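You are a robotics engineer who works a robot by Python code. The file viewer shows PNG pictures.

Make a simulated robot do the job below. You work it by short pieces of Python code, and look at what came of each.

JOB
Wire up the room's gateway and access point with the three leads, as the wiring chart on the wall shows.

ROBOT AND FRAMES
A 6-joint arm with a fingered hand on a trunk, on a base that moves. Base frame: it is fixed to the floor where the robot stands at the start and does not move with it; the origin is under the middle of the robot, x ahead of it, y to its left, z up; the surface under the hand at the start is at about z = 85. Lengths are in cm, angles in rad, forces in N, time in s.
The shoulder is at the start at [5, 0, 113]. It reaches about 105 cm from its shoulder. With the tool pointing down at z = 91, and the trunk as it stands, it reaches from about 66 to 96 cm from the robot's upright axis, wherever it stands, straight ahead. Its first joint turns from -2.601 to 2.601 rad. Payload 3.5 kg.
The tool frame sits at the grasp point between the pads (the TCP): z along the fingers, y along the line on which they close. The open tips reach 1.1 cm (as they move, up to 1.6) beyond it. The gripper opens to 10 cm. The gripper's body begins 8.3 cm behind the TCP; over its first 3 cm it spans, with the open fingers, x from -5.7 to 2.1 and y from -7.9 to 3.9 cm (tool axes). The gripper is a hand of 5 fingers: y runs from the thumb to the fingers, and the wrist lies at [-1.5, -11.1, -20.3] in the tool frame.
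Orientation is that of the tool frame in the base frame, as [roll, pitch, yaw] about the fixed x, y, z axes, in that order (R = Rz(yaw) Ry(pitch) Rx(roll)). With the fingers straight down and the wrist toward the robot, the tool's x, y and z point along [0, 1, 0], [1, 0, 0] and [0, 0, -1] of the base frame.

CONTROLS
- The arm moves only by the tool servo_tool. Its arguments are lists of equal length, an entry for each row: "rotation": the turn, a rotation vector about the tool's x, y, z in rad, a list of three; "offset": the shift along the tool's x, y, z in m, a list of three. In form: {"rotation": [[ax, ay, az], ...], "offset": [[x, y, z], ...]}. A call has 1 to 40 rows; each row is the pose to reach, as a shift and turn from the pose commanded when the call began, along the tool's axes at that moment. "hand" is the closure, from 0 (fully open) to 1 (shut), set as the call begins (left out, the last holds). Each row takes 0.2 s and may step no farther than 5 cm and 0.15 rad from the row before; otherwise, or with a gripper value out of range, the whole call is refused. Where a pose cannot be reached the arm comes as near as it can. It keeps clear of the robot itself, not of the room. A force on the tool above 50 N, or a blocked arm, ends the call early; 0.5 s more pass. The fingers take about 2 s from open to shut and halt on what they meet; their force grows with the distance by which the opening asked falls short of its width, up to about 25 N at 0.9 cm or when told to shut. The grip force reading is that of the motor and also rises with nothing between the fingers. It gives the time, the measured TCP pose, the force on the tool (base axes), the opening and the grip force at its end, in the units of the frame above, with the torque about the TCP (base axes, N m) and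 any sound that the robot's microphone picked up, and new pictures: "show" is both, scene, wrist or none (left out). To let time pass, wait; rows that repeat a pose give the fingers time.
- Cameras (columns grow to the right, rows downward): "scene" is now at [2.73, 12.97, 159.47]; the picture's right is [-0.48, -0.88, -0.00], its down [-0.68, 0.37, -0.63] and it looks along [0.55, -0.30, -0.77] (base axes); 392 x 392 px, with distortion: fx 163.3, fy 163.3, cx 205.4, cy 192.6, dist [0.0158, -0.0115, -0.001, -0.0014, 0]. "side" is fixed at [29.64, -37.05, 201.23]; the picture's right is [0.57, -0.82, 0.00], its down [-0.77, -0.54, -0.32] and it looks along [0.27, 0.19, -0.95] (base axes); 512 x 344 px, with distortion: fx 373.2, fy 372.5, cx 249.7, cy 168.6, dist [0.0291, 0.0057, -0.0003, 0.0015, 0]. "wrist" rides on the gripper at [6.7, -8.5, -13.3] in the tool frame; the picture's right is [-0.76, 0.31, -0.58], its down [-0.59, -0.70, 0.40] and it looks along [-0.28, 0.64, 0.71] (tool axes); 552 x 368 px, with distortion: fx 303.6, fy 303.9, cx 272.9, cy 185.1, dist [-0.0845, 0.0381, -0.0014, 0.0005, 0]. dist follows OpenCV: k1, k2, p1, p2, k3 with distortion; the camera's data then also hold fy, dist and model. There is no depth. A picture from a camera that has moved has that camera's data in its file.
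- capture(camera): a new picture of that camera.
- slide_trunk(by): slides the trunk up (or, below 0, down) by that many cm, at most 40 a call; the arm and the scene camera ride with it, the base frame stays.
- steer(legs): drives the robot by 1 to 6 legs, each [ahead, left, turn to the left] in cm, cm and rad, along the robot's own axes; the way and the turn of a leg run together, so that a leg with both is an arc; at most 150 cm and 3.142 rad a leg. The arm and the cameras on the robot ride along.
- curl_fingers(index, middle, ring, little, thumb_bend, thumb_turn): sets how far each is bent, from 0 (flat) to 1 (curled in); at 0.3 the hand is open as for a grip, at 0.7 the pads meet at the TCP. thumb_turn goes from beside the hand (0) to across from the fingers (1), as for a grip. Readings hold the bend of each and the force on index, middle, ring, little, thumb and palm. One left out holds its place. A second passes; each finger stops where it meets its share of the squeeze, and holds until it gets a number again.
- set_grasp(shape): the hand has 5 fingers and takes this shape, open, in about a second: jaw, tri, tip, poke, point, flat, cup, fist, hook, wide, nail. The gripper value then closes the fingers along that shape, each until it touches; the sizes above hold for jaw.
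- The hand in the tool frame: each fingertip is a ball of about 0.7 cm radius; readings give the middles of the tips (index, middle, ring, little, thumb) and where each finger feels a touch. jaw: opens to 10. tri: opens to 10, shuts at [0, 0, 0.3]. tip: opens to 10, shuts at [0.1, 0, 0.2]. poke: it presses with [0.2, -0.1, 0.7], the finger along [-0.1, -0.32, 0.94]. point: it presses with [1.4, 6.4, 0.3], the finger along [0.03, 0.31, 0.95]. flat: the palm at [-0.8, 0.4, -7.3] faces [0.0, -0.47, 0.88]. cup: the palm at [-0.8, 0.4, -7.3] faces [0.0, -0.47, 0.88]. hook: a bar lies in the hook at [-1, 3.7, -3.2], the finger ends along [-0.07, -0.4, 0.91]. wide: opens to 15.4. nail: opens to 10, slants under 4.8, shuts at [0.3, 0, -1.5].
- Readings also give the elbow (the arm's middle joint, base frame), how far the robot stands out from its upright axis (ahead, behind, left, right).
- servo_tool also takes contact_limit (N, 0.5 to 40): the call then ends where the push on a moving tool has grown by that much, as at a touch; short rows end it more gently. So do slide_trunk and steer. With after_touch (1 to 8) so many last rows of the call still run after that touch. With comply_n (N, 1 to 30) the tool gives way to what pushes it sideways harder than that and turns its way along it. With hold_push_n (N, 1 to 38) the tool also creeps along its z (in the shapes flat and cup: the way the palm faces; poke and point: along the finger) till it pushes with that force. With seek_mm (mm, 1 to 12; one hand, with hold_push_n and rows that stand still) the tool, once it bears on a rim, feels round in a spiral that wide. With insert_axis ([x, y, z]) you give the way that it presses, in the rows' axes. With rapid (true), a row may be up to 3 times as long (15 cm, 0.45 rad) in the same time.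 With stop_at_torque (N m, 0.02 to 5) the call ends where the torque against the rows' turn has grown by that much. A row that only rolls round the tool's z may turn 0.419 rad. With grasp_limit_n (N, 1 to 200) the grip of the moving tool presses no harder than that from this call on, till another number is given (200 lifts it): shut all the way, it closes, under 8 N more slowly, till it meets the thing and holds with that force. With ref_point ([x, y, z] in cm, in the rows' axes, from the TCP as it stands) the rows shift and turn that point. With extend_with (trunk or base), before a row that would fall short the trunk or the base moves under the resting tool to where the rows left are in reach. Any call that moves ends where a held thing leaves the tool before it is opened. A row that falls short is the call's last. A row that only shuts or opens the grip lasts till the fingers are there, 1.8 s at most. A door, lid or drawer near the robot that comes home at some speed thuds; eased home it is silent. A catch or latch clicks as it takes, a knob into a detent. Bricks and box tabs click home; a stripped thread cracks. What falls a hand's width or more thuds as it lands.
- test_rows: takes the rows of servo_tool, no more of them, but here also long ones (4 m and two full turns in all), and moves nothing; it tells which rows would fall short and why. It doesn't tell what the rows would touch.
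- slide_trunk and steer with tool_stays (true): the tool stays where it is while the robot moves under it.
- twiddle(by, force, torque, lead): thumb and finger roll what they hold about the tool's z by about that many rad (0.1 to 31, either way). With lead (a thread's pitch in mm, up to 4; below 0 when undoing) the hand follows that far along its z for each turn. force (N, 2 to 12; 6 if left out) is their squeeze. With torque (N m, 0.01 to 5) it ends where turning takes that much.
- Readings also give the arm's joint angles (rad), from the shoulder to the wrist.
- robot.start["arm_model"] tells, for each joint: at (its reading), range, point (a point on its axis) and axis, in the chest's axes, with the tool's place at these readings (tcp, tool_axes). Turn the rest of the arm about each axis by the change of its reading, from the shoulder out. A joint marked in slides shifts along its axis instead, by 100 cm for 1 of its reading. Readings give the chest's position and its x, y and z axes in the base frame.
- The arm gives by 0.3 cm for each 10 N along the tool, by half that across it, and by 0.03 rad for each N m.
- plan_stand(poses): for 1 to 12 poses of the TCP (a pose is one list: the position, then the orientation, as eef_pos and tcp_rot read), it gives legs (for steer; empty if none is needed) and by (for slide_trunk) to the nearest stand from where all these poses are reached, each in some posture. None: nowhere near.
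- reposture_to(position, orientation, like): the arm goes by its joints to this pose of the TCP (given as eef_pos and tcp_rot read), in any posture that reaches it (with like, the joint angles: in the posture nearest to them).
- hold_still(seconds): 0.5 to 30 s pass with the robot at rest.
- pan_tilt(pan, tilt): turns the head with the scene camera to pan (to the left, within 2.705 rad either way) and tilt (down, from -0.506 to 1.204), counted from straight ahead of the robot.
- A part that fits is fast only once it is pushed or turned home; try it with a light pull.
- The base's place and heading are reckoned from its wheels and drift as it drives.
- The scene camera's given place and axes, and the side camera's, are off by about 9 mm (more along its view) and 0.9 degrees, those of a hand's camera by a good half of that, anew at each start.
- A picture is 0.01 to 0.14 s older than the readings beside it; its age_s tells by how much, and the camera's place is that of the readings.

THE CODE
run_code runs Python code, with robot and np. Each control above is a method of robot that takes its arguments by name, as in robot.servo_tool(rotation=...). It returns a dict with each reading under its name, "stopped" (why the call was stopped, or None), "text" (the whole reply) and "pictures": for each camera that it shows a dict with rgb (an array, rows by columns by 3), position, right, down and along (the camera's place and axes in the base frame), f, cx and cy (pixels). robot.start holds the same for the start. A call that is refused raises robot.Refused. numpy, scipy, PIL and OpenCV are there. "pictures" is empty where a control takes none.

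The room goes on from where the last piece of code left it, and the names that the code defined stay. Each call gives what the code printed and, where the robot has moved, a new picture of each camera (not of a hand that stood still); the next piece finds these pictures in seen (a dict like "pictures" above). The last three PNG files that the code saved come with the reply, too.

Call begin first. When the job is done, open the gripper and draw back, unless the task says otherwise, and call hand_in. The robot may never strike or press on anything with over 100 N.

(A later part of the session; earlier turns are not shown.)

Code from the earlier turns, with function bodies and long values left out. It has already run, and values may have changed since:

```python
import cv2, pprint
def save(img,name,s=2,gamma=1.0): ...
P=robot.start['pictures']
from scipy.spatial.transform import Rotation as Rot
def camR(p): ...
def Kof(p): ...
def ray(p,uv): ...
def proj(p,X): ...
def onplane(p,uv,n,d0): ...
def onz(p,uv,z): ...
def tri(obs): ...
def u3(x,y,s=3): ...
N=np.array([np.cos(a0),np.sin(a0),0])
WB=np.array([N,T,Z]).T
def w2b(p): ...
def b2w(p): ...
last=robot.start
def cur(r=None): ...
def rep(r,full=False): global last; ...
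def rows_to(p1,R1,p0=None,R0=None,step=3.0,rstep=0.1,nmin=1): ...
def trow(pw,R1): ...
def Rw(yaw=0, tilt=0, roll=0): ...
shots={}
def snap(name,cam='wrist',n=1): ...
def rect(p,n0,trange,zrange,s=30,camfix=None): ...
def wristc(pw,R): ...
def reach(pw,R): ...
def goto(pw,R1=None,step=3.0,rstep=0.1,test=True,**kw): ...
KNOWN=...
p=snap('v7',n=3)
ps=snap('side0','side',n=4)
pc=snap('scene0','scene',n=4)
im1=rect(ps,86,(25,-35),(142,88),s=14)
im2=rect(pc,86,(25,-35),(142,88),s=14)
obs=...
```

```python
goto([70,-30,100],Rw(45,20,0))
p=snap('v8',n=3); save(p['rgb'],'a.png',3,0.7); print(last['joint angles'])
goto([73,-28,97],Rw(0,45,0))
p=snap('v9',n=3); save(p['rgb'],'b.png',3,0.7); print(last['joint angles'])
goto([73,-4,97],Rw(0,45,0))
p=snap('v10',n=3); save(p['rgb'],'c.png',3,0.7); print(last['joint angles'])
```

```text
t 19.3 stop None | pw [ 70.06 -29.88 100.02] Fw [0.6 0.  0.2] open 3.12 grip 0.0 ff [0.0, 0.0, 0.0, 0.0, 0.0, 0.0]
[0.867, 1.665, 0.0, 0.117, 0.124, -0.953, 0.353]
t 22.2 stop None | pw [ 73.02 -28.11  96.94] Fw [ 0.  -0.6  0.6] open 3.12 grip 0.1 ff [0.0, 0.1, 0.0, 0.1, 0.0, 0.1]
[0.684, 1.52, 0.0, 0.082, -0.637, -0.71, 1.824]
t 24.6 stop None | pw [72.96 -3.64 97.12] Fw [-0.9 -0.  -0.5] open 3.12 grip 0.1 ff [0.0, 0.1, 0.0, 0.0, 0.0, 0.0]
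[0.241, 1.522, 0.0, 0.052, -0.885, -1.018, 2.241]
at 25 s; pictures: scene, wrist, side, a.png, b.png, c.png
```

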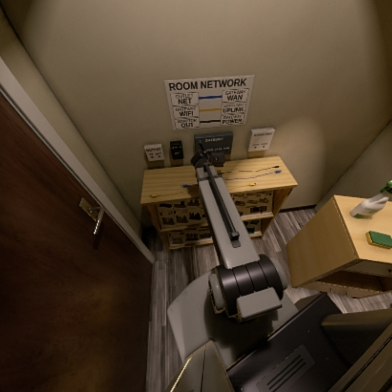

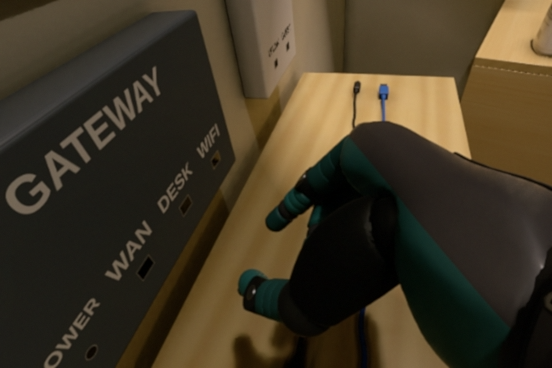

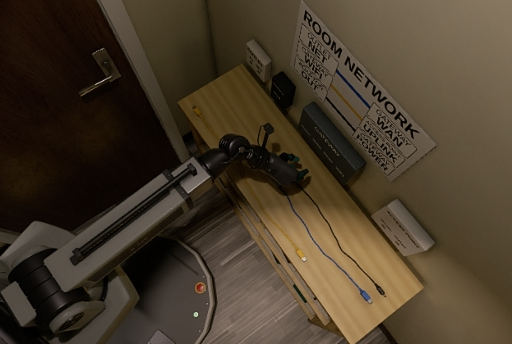

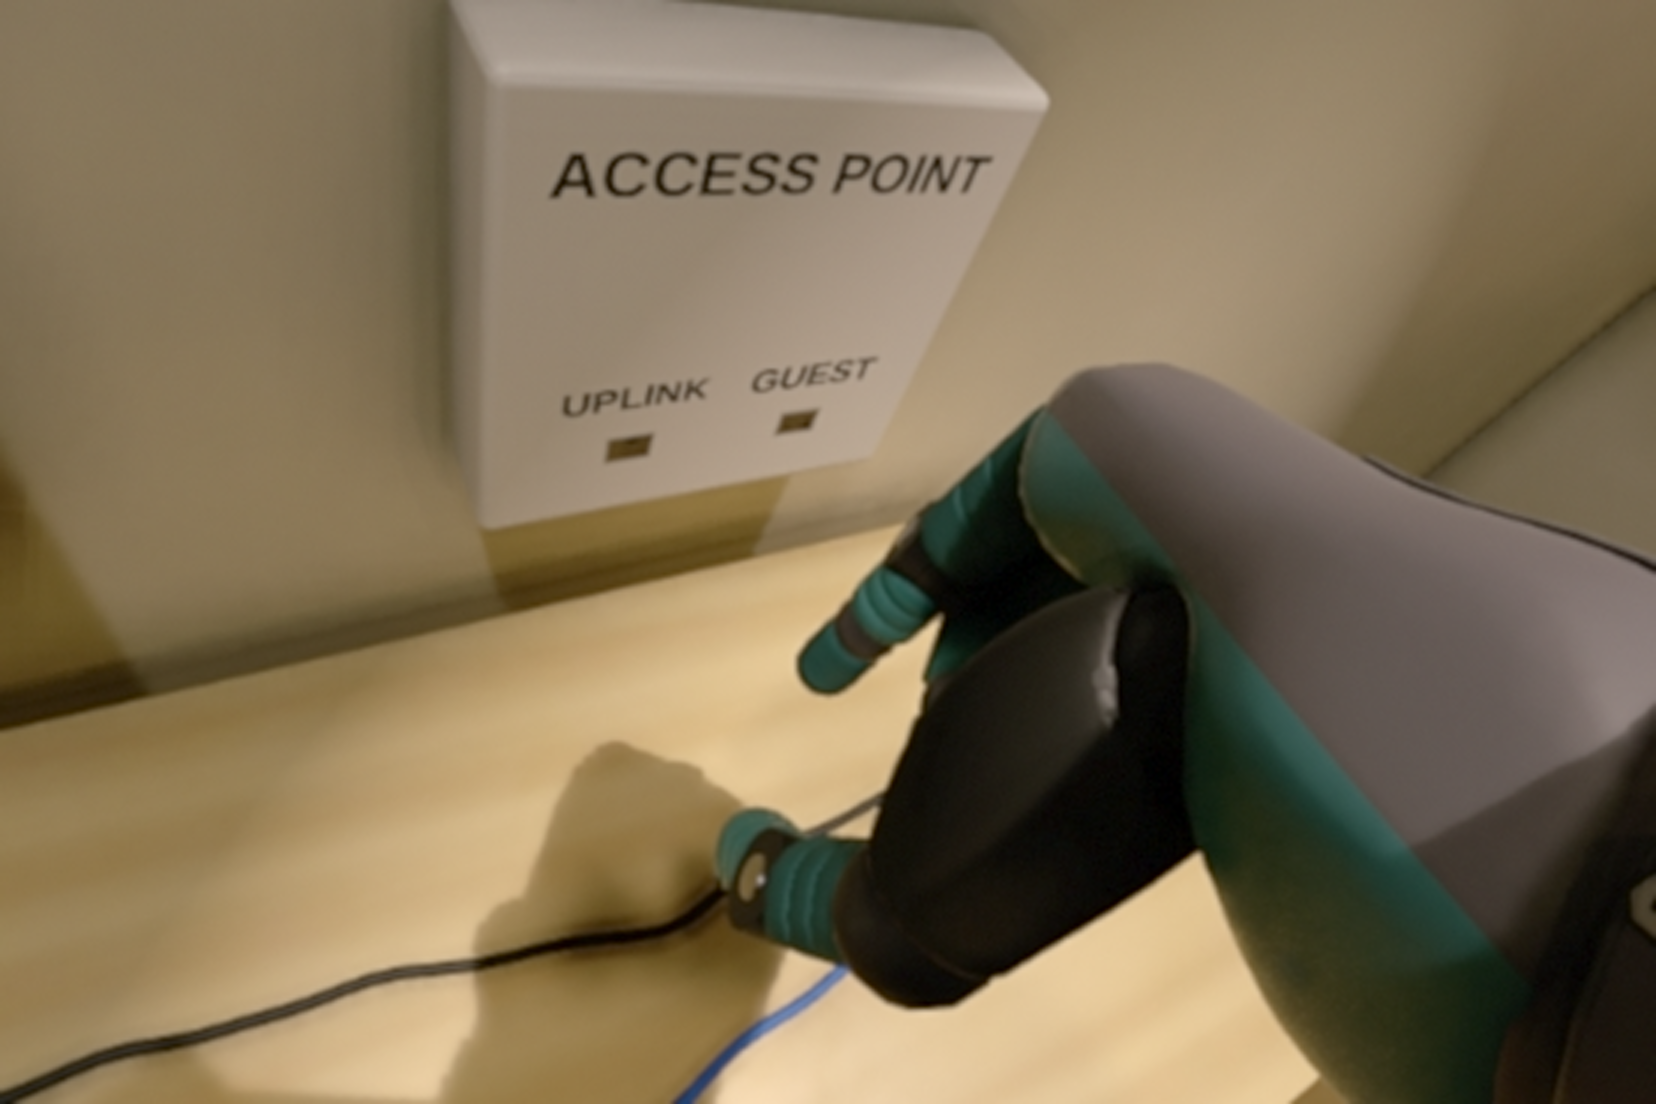

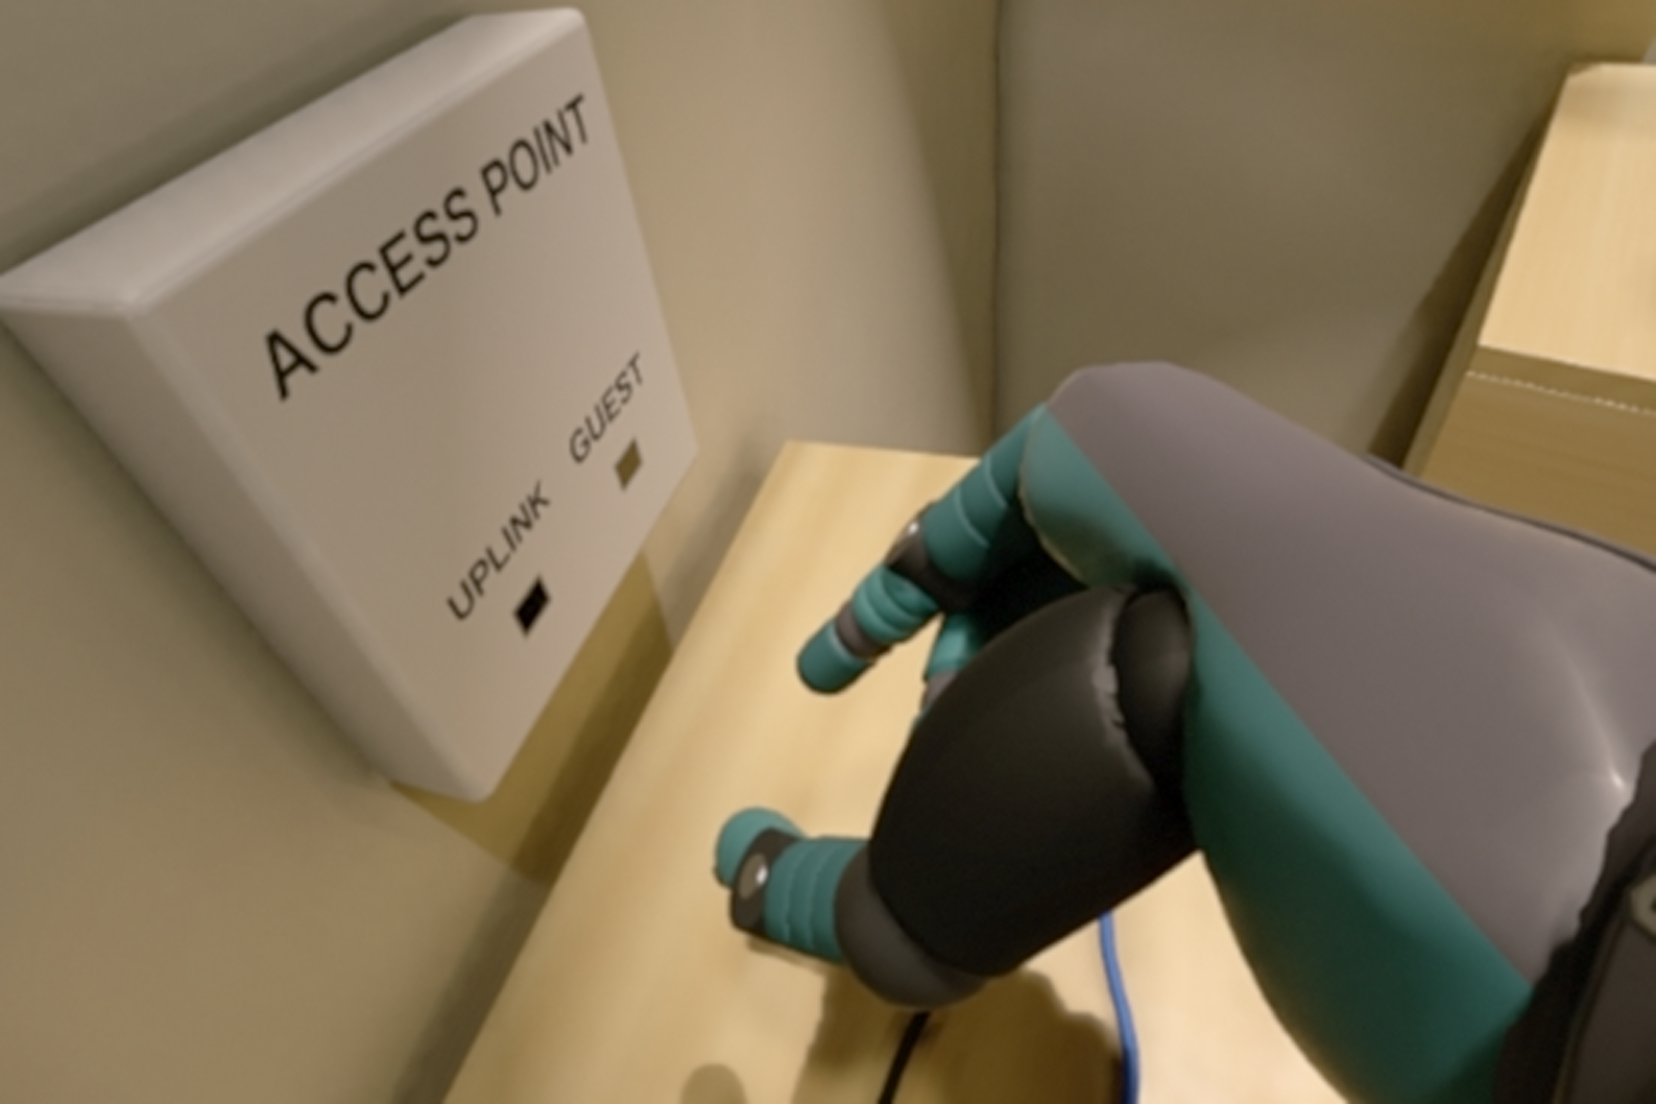

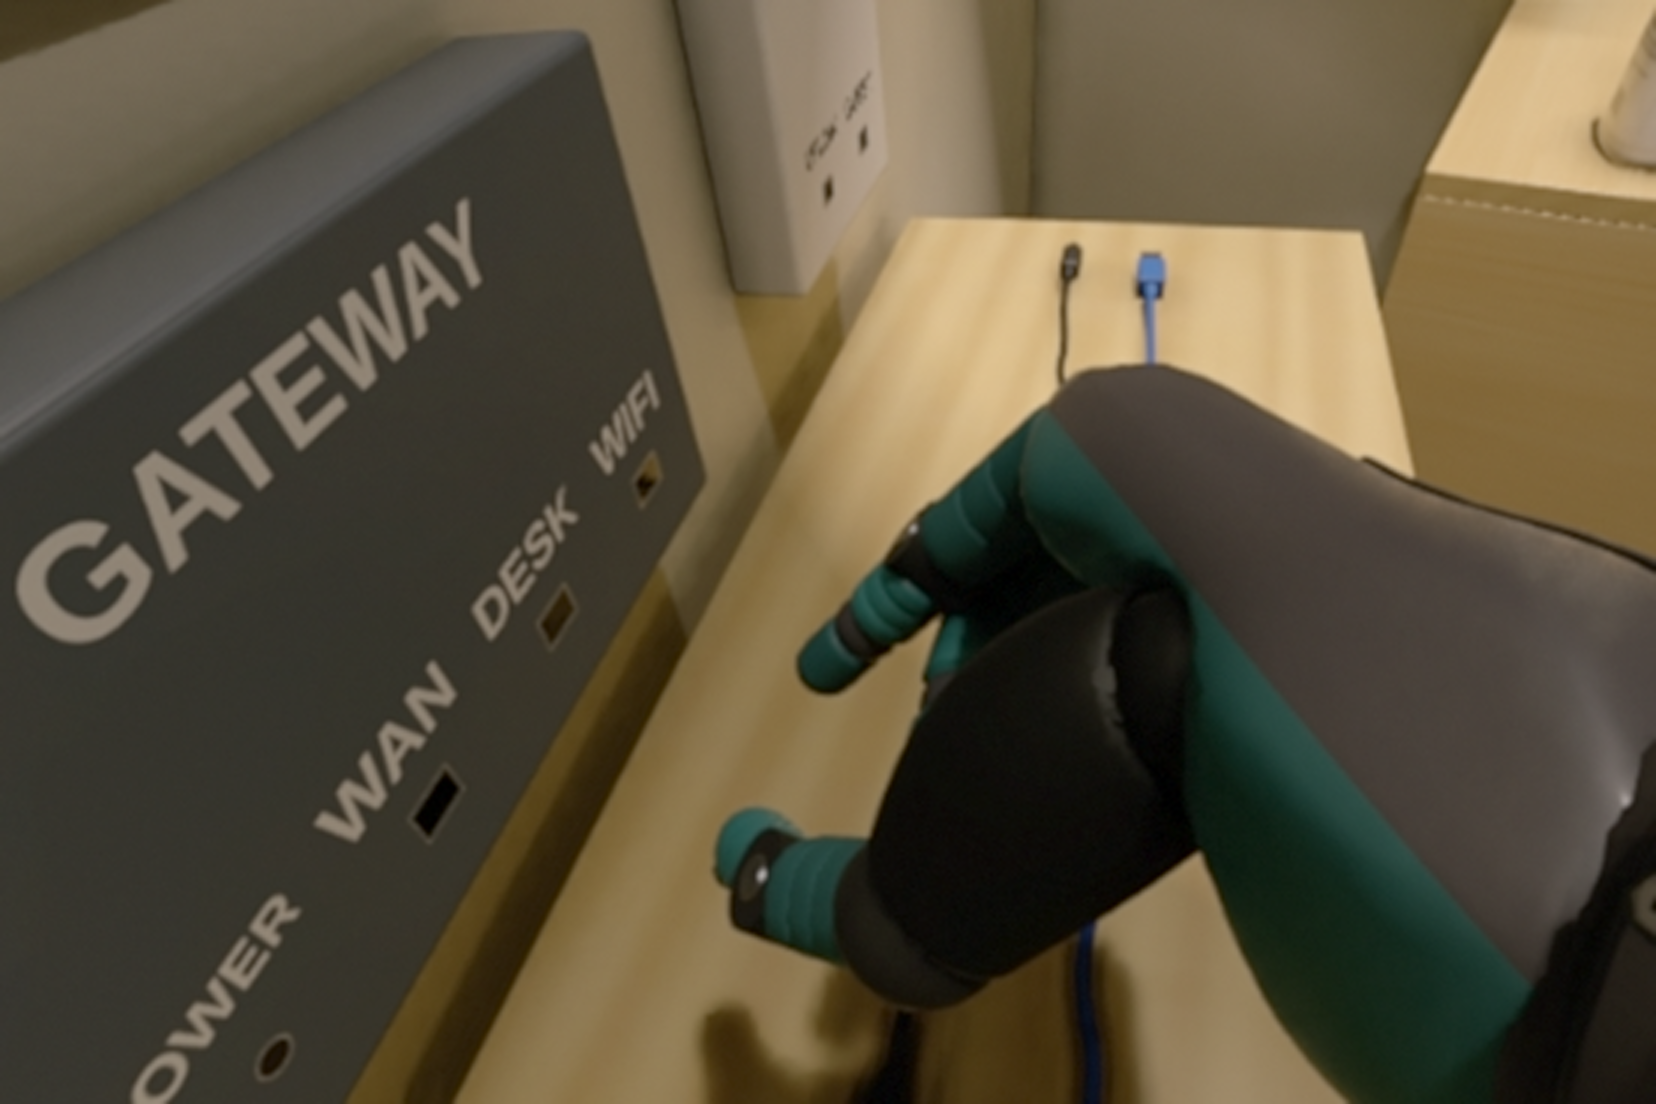

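```python
goto([73,8,97],Rw(0,40,0))
p=snap('v11',n=3); save(p['rgb'],'a.png',3,0.7); print(last['joint angles'])
goto([73,20,97],Rw(0,40,0))
p=snap('v12',n=3); save(p['rgb'],'b.png',3,0.7); print(last['joint angles'])
goto([73,28,97],Rw(25,30,0))
p=snap('v13',n=3); save(p['rgb'],'c.png',3,0.7); print(last['joint angles']); print(last['text'])
```

```text
t 26.0 stop None | pw [72.89  7.85 96.97] Fw [ 0.5 -0.8 -0.3] open 3.12 grip 0.0 ff [0.0, 0.1, 0.1, 0.0, 0.1, 0.0]
[0.04, 1.548, 0.0, 0.087, -0.876, -1.248, 2.288]
t 28.1 stop None | pw [72.94 19.85 97.17] Fw [ 1.   0.5 -0.1] open 3.12 grip 0.0 ff [0.1, 0.1, 0.0, 0.1, 0.0, 0.1]
[-0.148, 1.552, 0.0, 0.134, -0.902, -1.389, 2.403]
t 29.5 stop None | pw [73.02 27.98 96.89] Fw [ 0.7 -0.4  0. ] open 3.12 grip 0.1 ff [0.1, 0.1, 0.0, 0.1, 0.0, 0.0]
[-0.187, 1.583, 0.0, 0.138, -0.745, -1.232, 1.97]
t: 29.5
eef_pos: [78.18, 1.4, 96.89]
tcp_rot: [3.137, -0.522, 0.095]
wrist_force: [0.5, -0.6, 0.0]
wrist_torque: [0.03, 0.02, -0.01]
opening: 3.12
grip_force: 0.1
shape: tip
bend: [0.57, 0.91, 0.93, 0.96, 0.58, 1.0]
finger forces: [0.1, 0.1, 0.0, 0.1, 0.0, 0.0]
fingertips: [[-0.02, 2.15, 0.48], [-0.94, -1.16, -3.25], [-2.28, -1.71, -4.05], [-3.32, -1.63, -4.83], [0.02, -2.3, 0.3]]
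joint angles: [-0.187, 1.583, 0.0, 0.138, -0.745, -1.232, 1.97]
elbow: [55.97, 9.52, 113.79]
joints allow a turn about the tool's z of: [1.396, -1.222]
trunk travel left (down, up): [-62.5, 8.5]
robot x, y, heading: [-0.07, -0.1, 0.001]
stands out: [79.4, 31.0, 31.0, 31.0]
chest position: [-0.01, 0.08, 112.97]
chest axes: [[1.0, 0.0, 0.0005], [0.0, 1.0, -0.0009], [-0.0005, 0.0009, 1.0]]
head pan, tilt: [-0.503, 0.887]
at 30 s; pictures: scene, wrist, side, a.png, b.png, c.png
```

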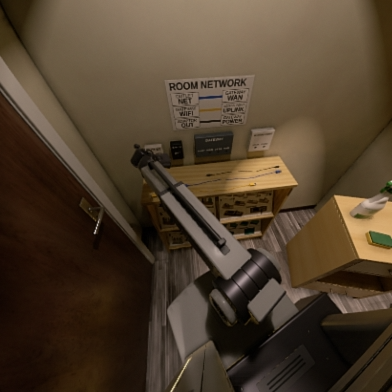

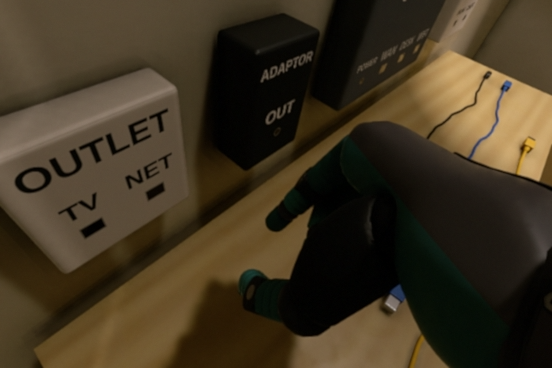

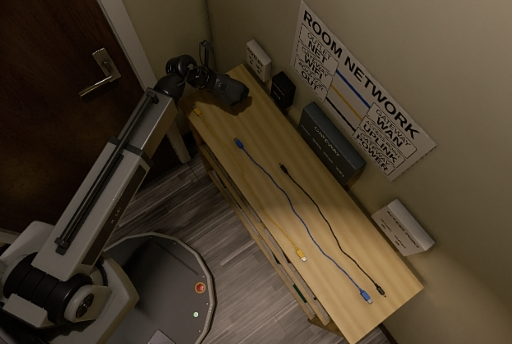

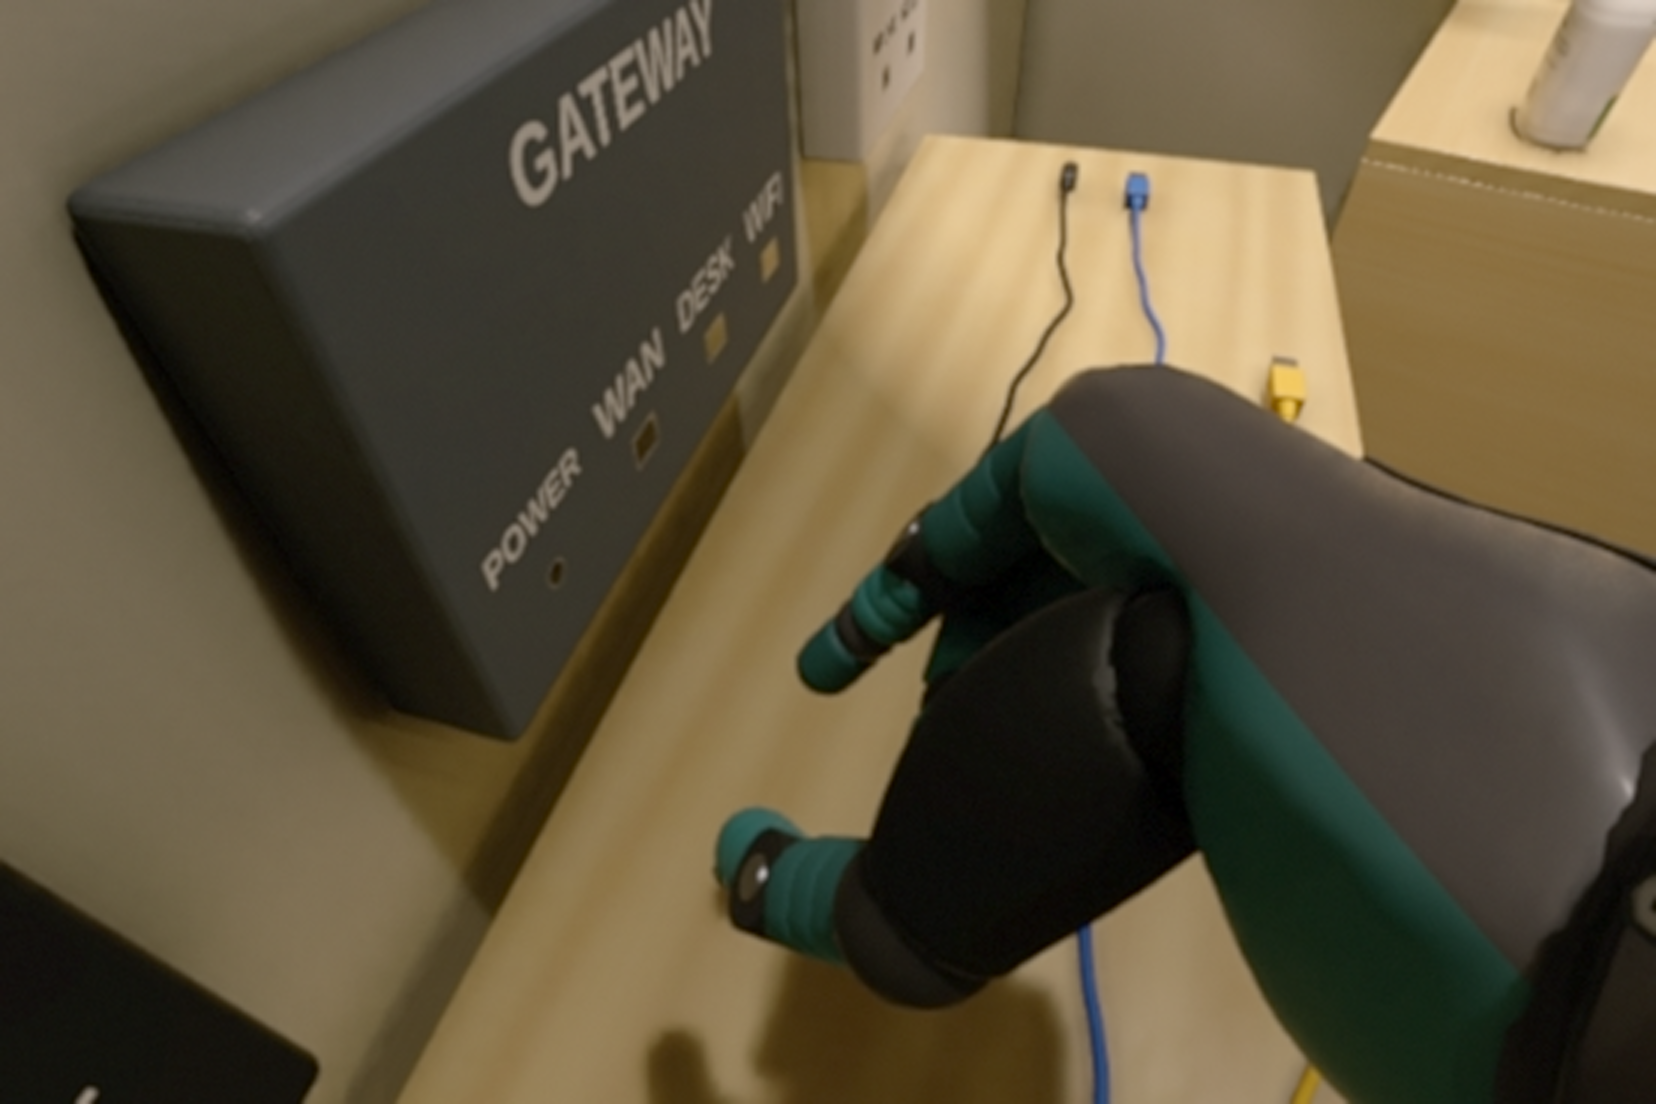

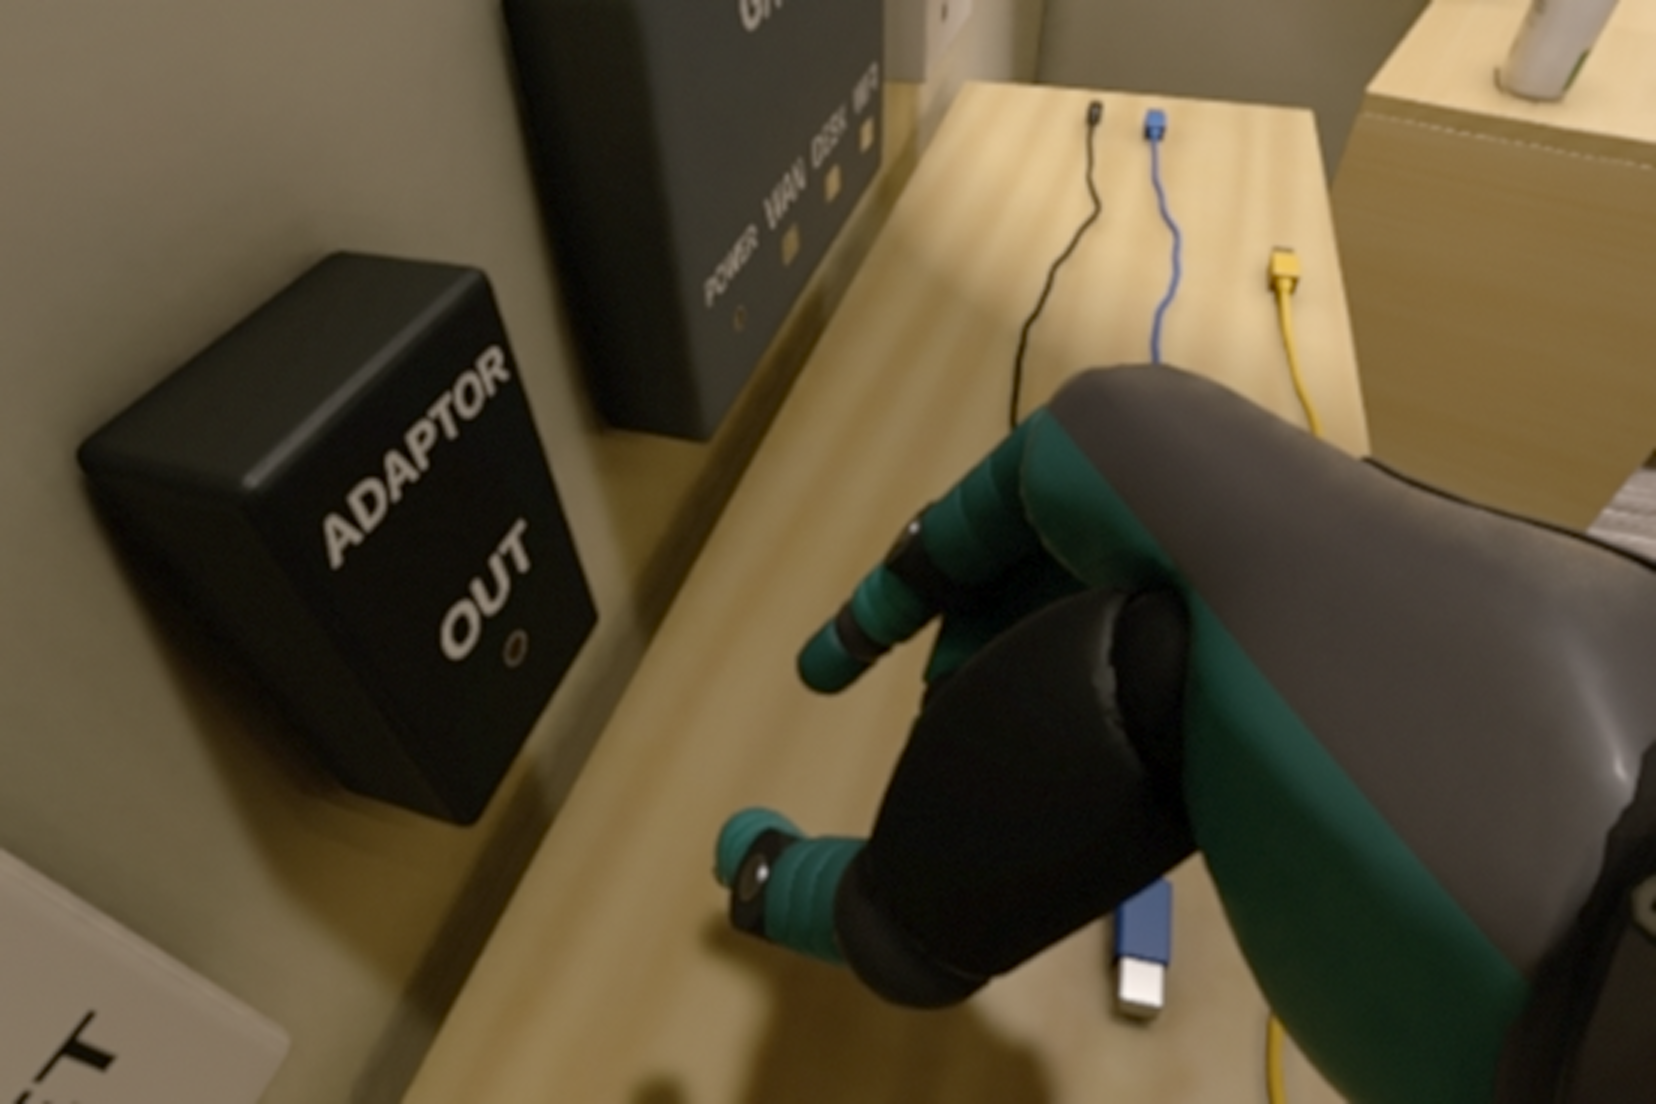

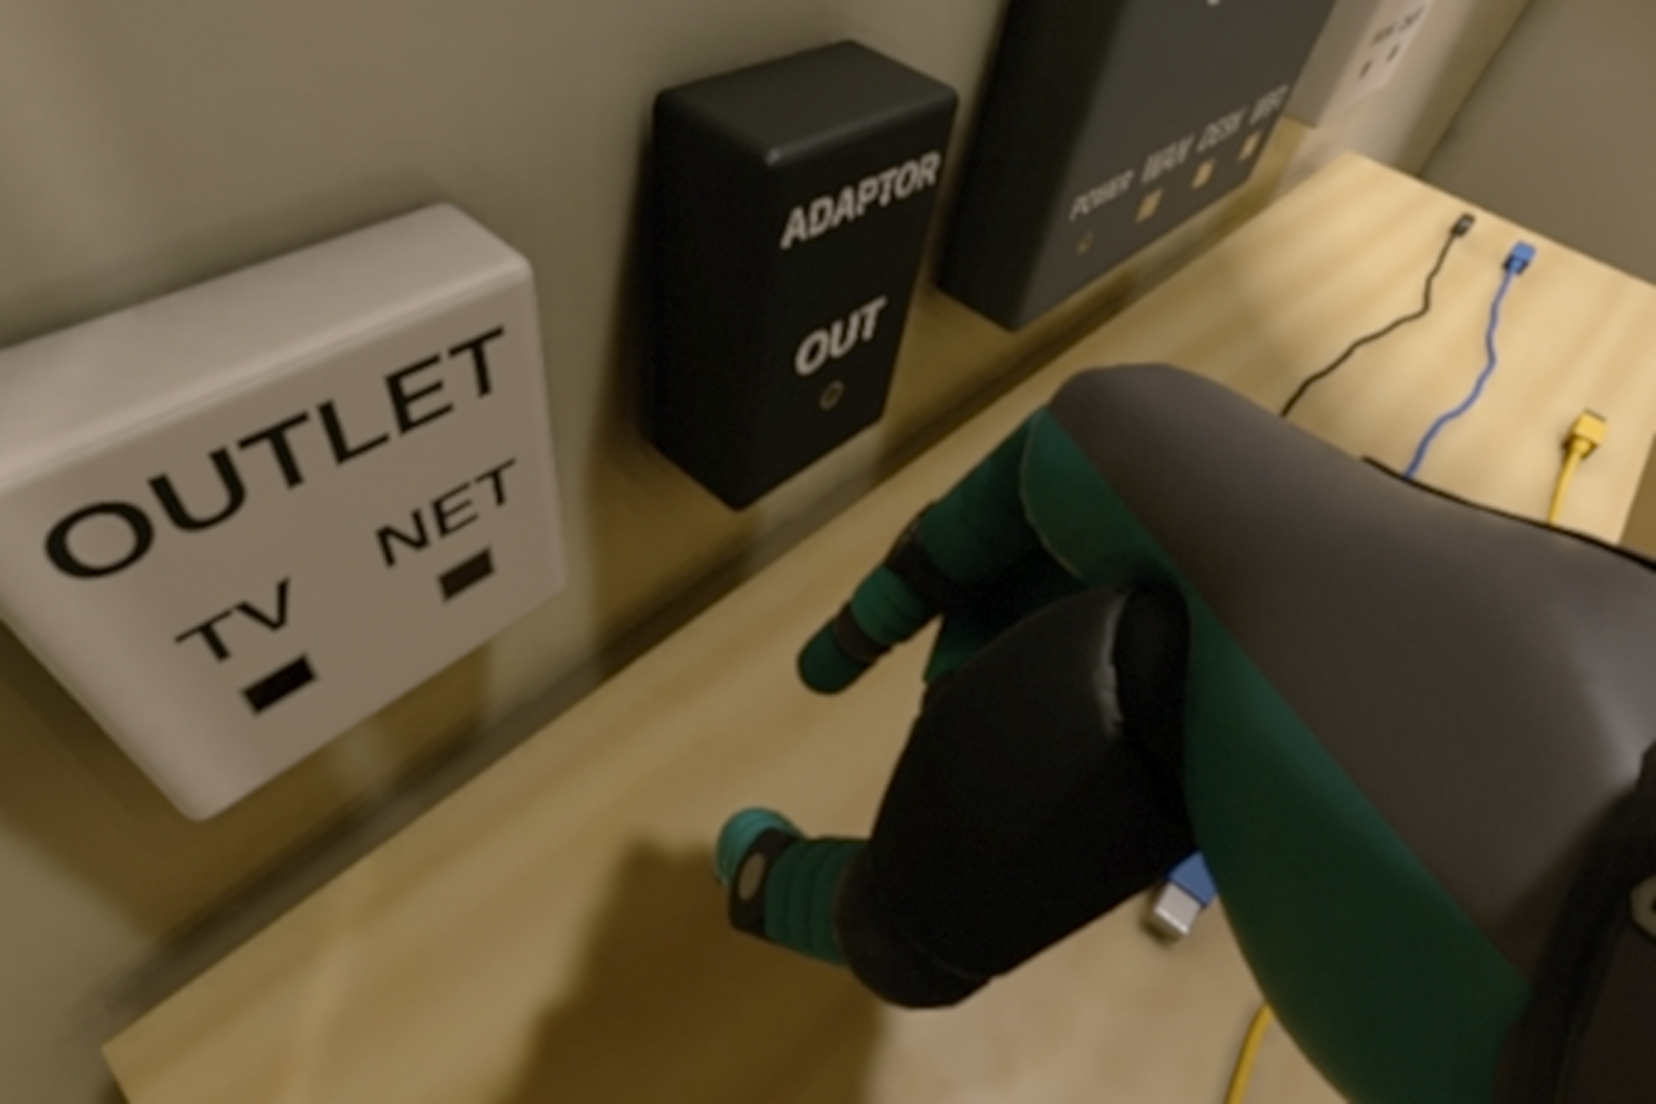

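```python
from scipy.optimize import least_squares
shots['v0']=dict(P['wrist'])
obs={'NET':[('v0',479,298),('v1',454,253),('v2',524,433),('v3',225,217),('v4',162,168),('v13',467,575)],
'TV':[('v0',437,242),('v1',349,170),('v2',395,338),('v3',68,99),('v13',279,684)],
'OUT':[('v1',691,465),('v3',558,488),('v4',506,449),('v12',515,649),('v13',832,394)],
'POWER':[('v4',884,729),('v5',344,416),('v10',274,1057),('v11',556,572),('v12',740,319),('v13',1085,241)],
'WAN':[('v0',772,698),('v2',1190,942),('v5',558,509),('v6',168,262),('v10',437,803),('v11',645,440),('v12',791,244),('v13',1149,205)],
'DESK':[('v0',824,766),('v5',733,583),('v6',397,398),('v10',556,617),('v11',715,339),('v12',833,183),('v13',1204,174)],
'WIFI':[('v3',1212,965),('v4',1187,949),('v6',587,510),('v10',648,479),('v11',770,259),('v12',867,134),('v13',1249,147)],
'UPLINK':[('v0',1051,1044),('v7',405,364),('v8',629,447),('v9',532,606),('v10',828,190),('v11',886,77)],
'GUEST':[('v7',580,495),('v8',796,421),('v9',628,464),('v10',864,139),('v11',911,42)],
'tFL':[('v0',348,254),('v1',158,210),('v2',52,427),('v13',103,1046)],
'tFR':[('v6',1141,979),('v9',788,441),('v10',911,217),('v11',927,135),('v12',966,82),('v13',1350,151)],
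'tNR':[('v10',1362,232),('v11',1315,171),('v12',1312,109)],
'chLL':[('v0',727,286),('v1',965,148),('v2',1116,288),('v3',886,49)],
'chLR':[('v5',1383,421),('v6',1262,311)],
}
def fixcam(p,c):
    R=camR(p); q=dict(p); R2=Rot.from_rotvec(c[3:6]).as_matrix()@R
    q['position']=np.array(p['position'])+R.T@c[:3]; q['right'],q['down'],q['along']=R2; return q
names=list(obs)
X0=np.array([tri([(shots[s],u3(x,y)) for s,x,y in obs[k]])[0] for k in names])
def res(v,verbose=False):
    c=v[:6];X=v[6:].reshape(-1,3);out=[]
    cams={s:fixcam(shots[s],c) for s in shots if s.startswith('v')}
    for k,x in zip(names,X):
        for s,a,b in obs[k]:
            e=proj(cams[s],x)[0]-u3(a,b); out+=list(e)
            if verbose: print('   ',k,s,e.round(2))
    return np.r_[out,c[:3]/0.5*0.3,c[3:]/0.01*0.3]
sol=least_squares(res,np.r_[np.zeros(6),X0.ravel()],loss='soft_l1',f_scale=0.5)
CAL=sol.x[:6];print(CAL,np.sqrt(np.mean(sol.fun**2)))
cov=np.linalg.inv(sol.jac.T@sol.jac)*np.mean(sol.fun**2);print(np.sqrt(np.diag(cov))[:6])
PT={k:x for k,x in zip(names,sol.x[6:].reshape(-1,3))}
for k in names: print(k,b2w(PT[k]))
_=res(sol.x,True)
```

```text
[ 0.126 -0.224 -0.723 -0.005 -0.004  0.004] 0.6260521759030935
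[0.068 0.049 0.092 0.001 0.002 0.001]
NET [81.442 30.22  95.886]
TV [81.436 34.632 95.827]
OUT [80.496 18.948 95.935]
POWER [80.775  4.286 95.799]
WAN [80.789 -1.03  95.747]
DESK [80.819 -6.434 95.737]
WIFI [ 80.823 -11.699  95.789]
UPLINK [ 81.519 -30.909  95.755]
GUEST [ 81.523 -36.494  95.789]
tFL [82.995 42.44  84.558]
tFR [ 83.658 -51.831  84.583]
tNR [ 56.253 -51.503  84.969]
chLL [ 84.33   19.364 110.294]
chLR [ 84.284 -22.548 110.266]
    NET v0 [-0.5  -0.66]
    NET v1 [-1.62  0.18]
    NET v2 [ 0.49 -0.86]
    NET v3 [0.49 0.31]
    NET v4 [-1.37  0.67]
    NET v13 [-0.11 -0.44]
    TV v0 [-0.55 -0.38]
    TV v1 [-2.27  0.  ]
    TV v2 [ 0.66 -0.87]
    TV v3 [0.54 0.93]
    TV v13 [-0.03  0.34]
    OUT v1 [-1.3   0.06]
    OUT v3 [ 0.14 -0.06]
    OUT v4 [-1.15  0.51]
    OUT v12 [-0.72 -0.57]
    OUT v13 [ 0.34 -0.15]
    POWER v4 [-0.04  1.34]
    POWER v5 [-0.59  0.36]
    POWER v10 [-0.59 -0.26]
    POWER v11 [0.22 0.04]
    POWER v12 [-1.34 -1.13]
    POWER v13 [0.19 0.18]
    WAN v0 [-0.15  0.47]
    WAN v2 [ 0.82 -0.26]
    WAN v5 [-0.72 -0.11]
    WAN v6 [ 1.59 -0.06]
    WAN v10 [0.04 0.33]
    WAN v11 [0.52 0.72]
    WAN v12 [-0.88 -0.38]
    WAN v13 [0.28 0.05]
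    DESK v0 [-0.15  0.12]
    DESK v5 [-1.09 -0.65]
    DESK v6 [ 1.18 -0.1 ]
    DESK v10 [0.54 0.29]
    DESK v11 [0.49 0.38]
    DESK v12 [-0.66 -0.22]
    DESK v13 [ 0.34 -0.34]
    WIFI v3 [-0.32  0.54]
    WIFI v4 [-0.2   1.33]
    WIFI v6 [ 0.66 -0.62]
    WIFI v10 [-0.34  0.46]
    WIFI v11 [0.29 0.58]
    WIFI v12 [-0.38 -0.49]
    WIFI v13 [ 1.03 -0.63]
    UPLINK v0 [0.13 0.17]
    UPLINK v7 [-0.02 -0.45]
    UPLINK v8 [ 0.08 -0.53]
    UPLINK v9 [ 0.6  -0.02]
    UPLINK v10 [-0.15  0.35]
    UPLINK v11 [0.06 0.73]
    GUEST v7 [ 0.17 -0.6 ]
    GUEST v8 [ 0.19 -0.43]
    GUEST v9 [0.69 0.23]
    GUEST v10 [-0.21  0.24]
    GUEST v11 [0.26 0.66]
    tFL v0 [-0.51 -0.73]
    tFL v1 [-1.15  1.21]
    tFL v2 [0.44 0.24]
    tFL v13 [-0.29 -0.25]
    tFR v6 [-0.23 -0.65]
    tFR v9 [ 0.37 -0.32]
    tFR v10 [0.14 0.45]
    tFR v11 [0.21 0.36]
    tFR v12 [-0.3  -0.35]
    tFR v13 [ 0.18 -0.13]
    tNR v10 [ 0.07 -0.11]
    tNR v11 [0.08 0.25]
    tNR v12 [-0.2  -0.13]
    chLL v0 [ 0.23 -1.6 ]
    chLL v1 [-1.21  0.03]
    chLL v2 [ 0.77 -0.46]
    chLL v3 [0.01 2.2 ]
    chLR v5 [-0.17  0.15]
    chLR v6 [ 0.13 -0.12]
at 30 s; pictures: none, as the robot has not moved
```

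```python
def C_(name): return fixcam(shots[name],CAL)
def crop(p,c,half=50,s=8,gamma=0.7):
    x,y=int(round(c[0])),int(round(c[1])); im=np.pad(p['rgb'],((half,half),(half,half),(0,0)))[y:y+2*half,x:x+2*half]
    im=((im/255.)**gamma*255).astype(np.float32)
    return cv2.resize(im,None,fx=s,fy=s,interpolation=cv2.INTER_CUBIC).clip(0,255).astype(np.uint8),(x-half,y-half,s)
def topv(p,z0,nr,tr,s=40):
    ns=np.arange(nr[0],nr[1],-1/s); ts=np.arange(tr[0],tr[1],-1/s)
    tt,nn=np.meshgrid(ts,ns); X=np.stack([nn.ravel(),tt.ravel(),np.full(tt.size,z0)],1)@WB.T
    uv=proj(p,X).reshape(tt.shape+(2,)).astype(np.float32)
    im=cv2.remap(p['rgb'].astype(np.float32),uv[...,0],uv[...,1],cv2.INTER_CUBIC).clip(0,255)
    return ((im/255)**0.7*255).astype(np.uint8)
def grid(im,r0,c0,s,step=1):
    im=im.copy()
    for v in np.arange(np.floor(r0/step)*step,r0-im.shape[0]/s,-step):
        y=int(round((r0-v)*s)); cv2.line(im,(0,y),(12,y),(255,0,0),1); cv2.putText(im,'%g'%v,(14,y+4),0,0.4,(255,0,0),1)
        for u in np.arange(np.floor(c0/step)*step,c0-im.shape[1]/s,-step): cv2.circle(im,(int(round((c0-u)*s)),y),1,(255,0,0),-1)
    for u in np.arange(np.floor(c0/step)*step,c0-im.shape[1]/s,-step):
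        x=int(round((c0-u)*s)); cv2.line(im,(x,0),(x,12),(255,0,0),1); cv2.putText(im,'%g'%u,(x-8,24),0,0.4,(255,0,0),1)
    return im
q=C_('v13'); 
for tp in ([-0.02,2.15,0.48],[0.02,-2.3,0.3]): print((proj(q,q['tcp']+q['R']@tp)[0]+0.5)*3-0.5)
print(b2w(tri([(C_('v1'),u3(430,925)),(C_('v0'),u3(332,668))])[0]))
goto([68,18,100],Rw(45,15,0))
rep(robot.slide_trunk(by=8,tool_stays=True)); print(last['chest position'],last['trunk travel left (down, up)'])
goto([66,12,91],Rw(90,0,0))
p=snap('b1',n=3); save(p['rgb'],'a.png',3,0.7)
goto([66,13,90],Rw(90,35,0))
p=snap('b2',n=3); save(p['rgb'],'b.png',3,0.7); print(last['joint angles'])
```

```text
[827.64  661.671]
[757.637 846.492]
[64.397 16.474 85.595]
t 31.0 stop None | pw [ 67.85  18.04 100.12] Fw [ 0.3 -0.1  0.3] open 3.12 grip 0.1 ff [0.0, 0.0, 0.0, 0.1, 0.0, 0.1]
t 32.9 stop None | pw [ 67.84  18.07 100.07] Fw [-0.8  0.   0.4] open 3.12 grip 0.0 ff [0.1, 0.0, 0.0, 0.1, 0.0, 0.1]
[0.12, 0.09, 120.84] [-70.5, 0.5]
t 35.1 stop None | pw [66.09 11.96 91.13] Fw [-0.7 -0.5  0.1] open 3.12 grip 0.1 ff [0.0, 0.1, 0.0, 0.0, 0.0, 0.0]
t 37.4 stop None | pw [65.9  13.19 89.86] Fw [ 0.3  0.1 -0.1] open 3.12 grip 0.1 ff [0.1, 0.0, 0.1, 0.0, 0.0, 0.1]
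[0.375, 1.276, 0.0, 0.045, 0.796, -0.716, -0.281]
at 37 s; pictures: scene, wrist, side, a.png, b.png
```

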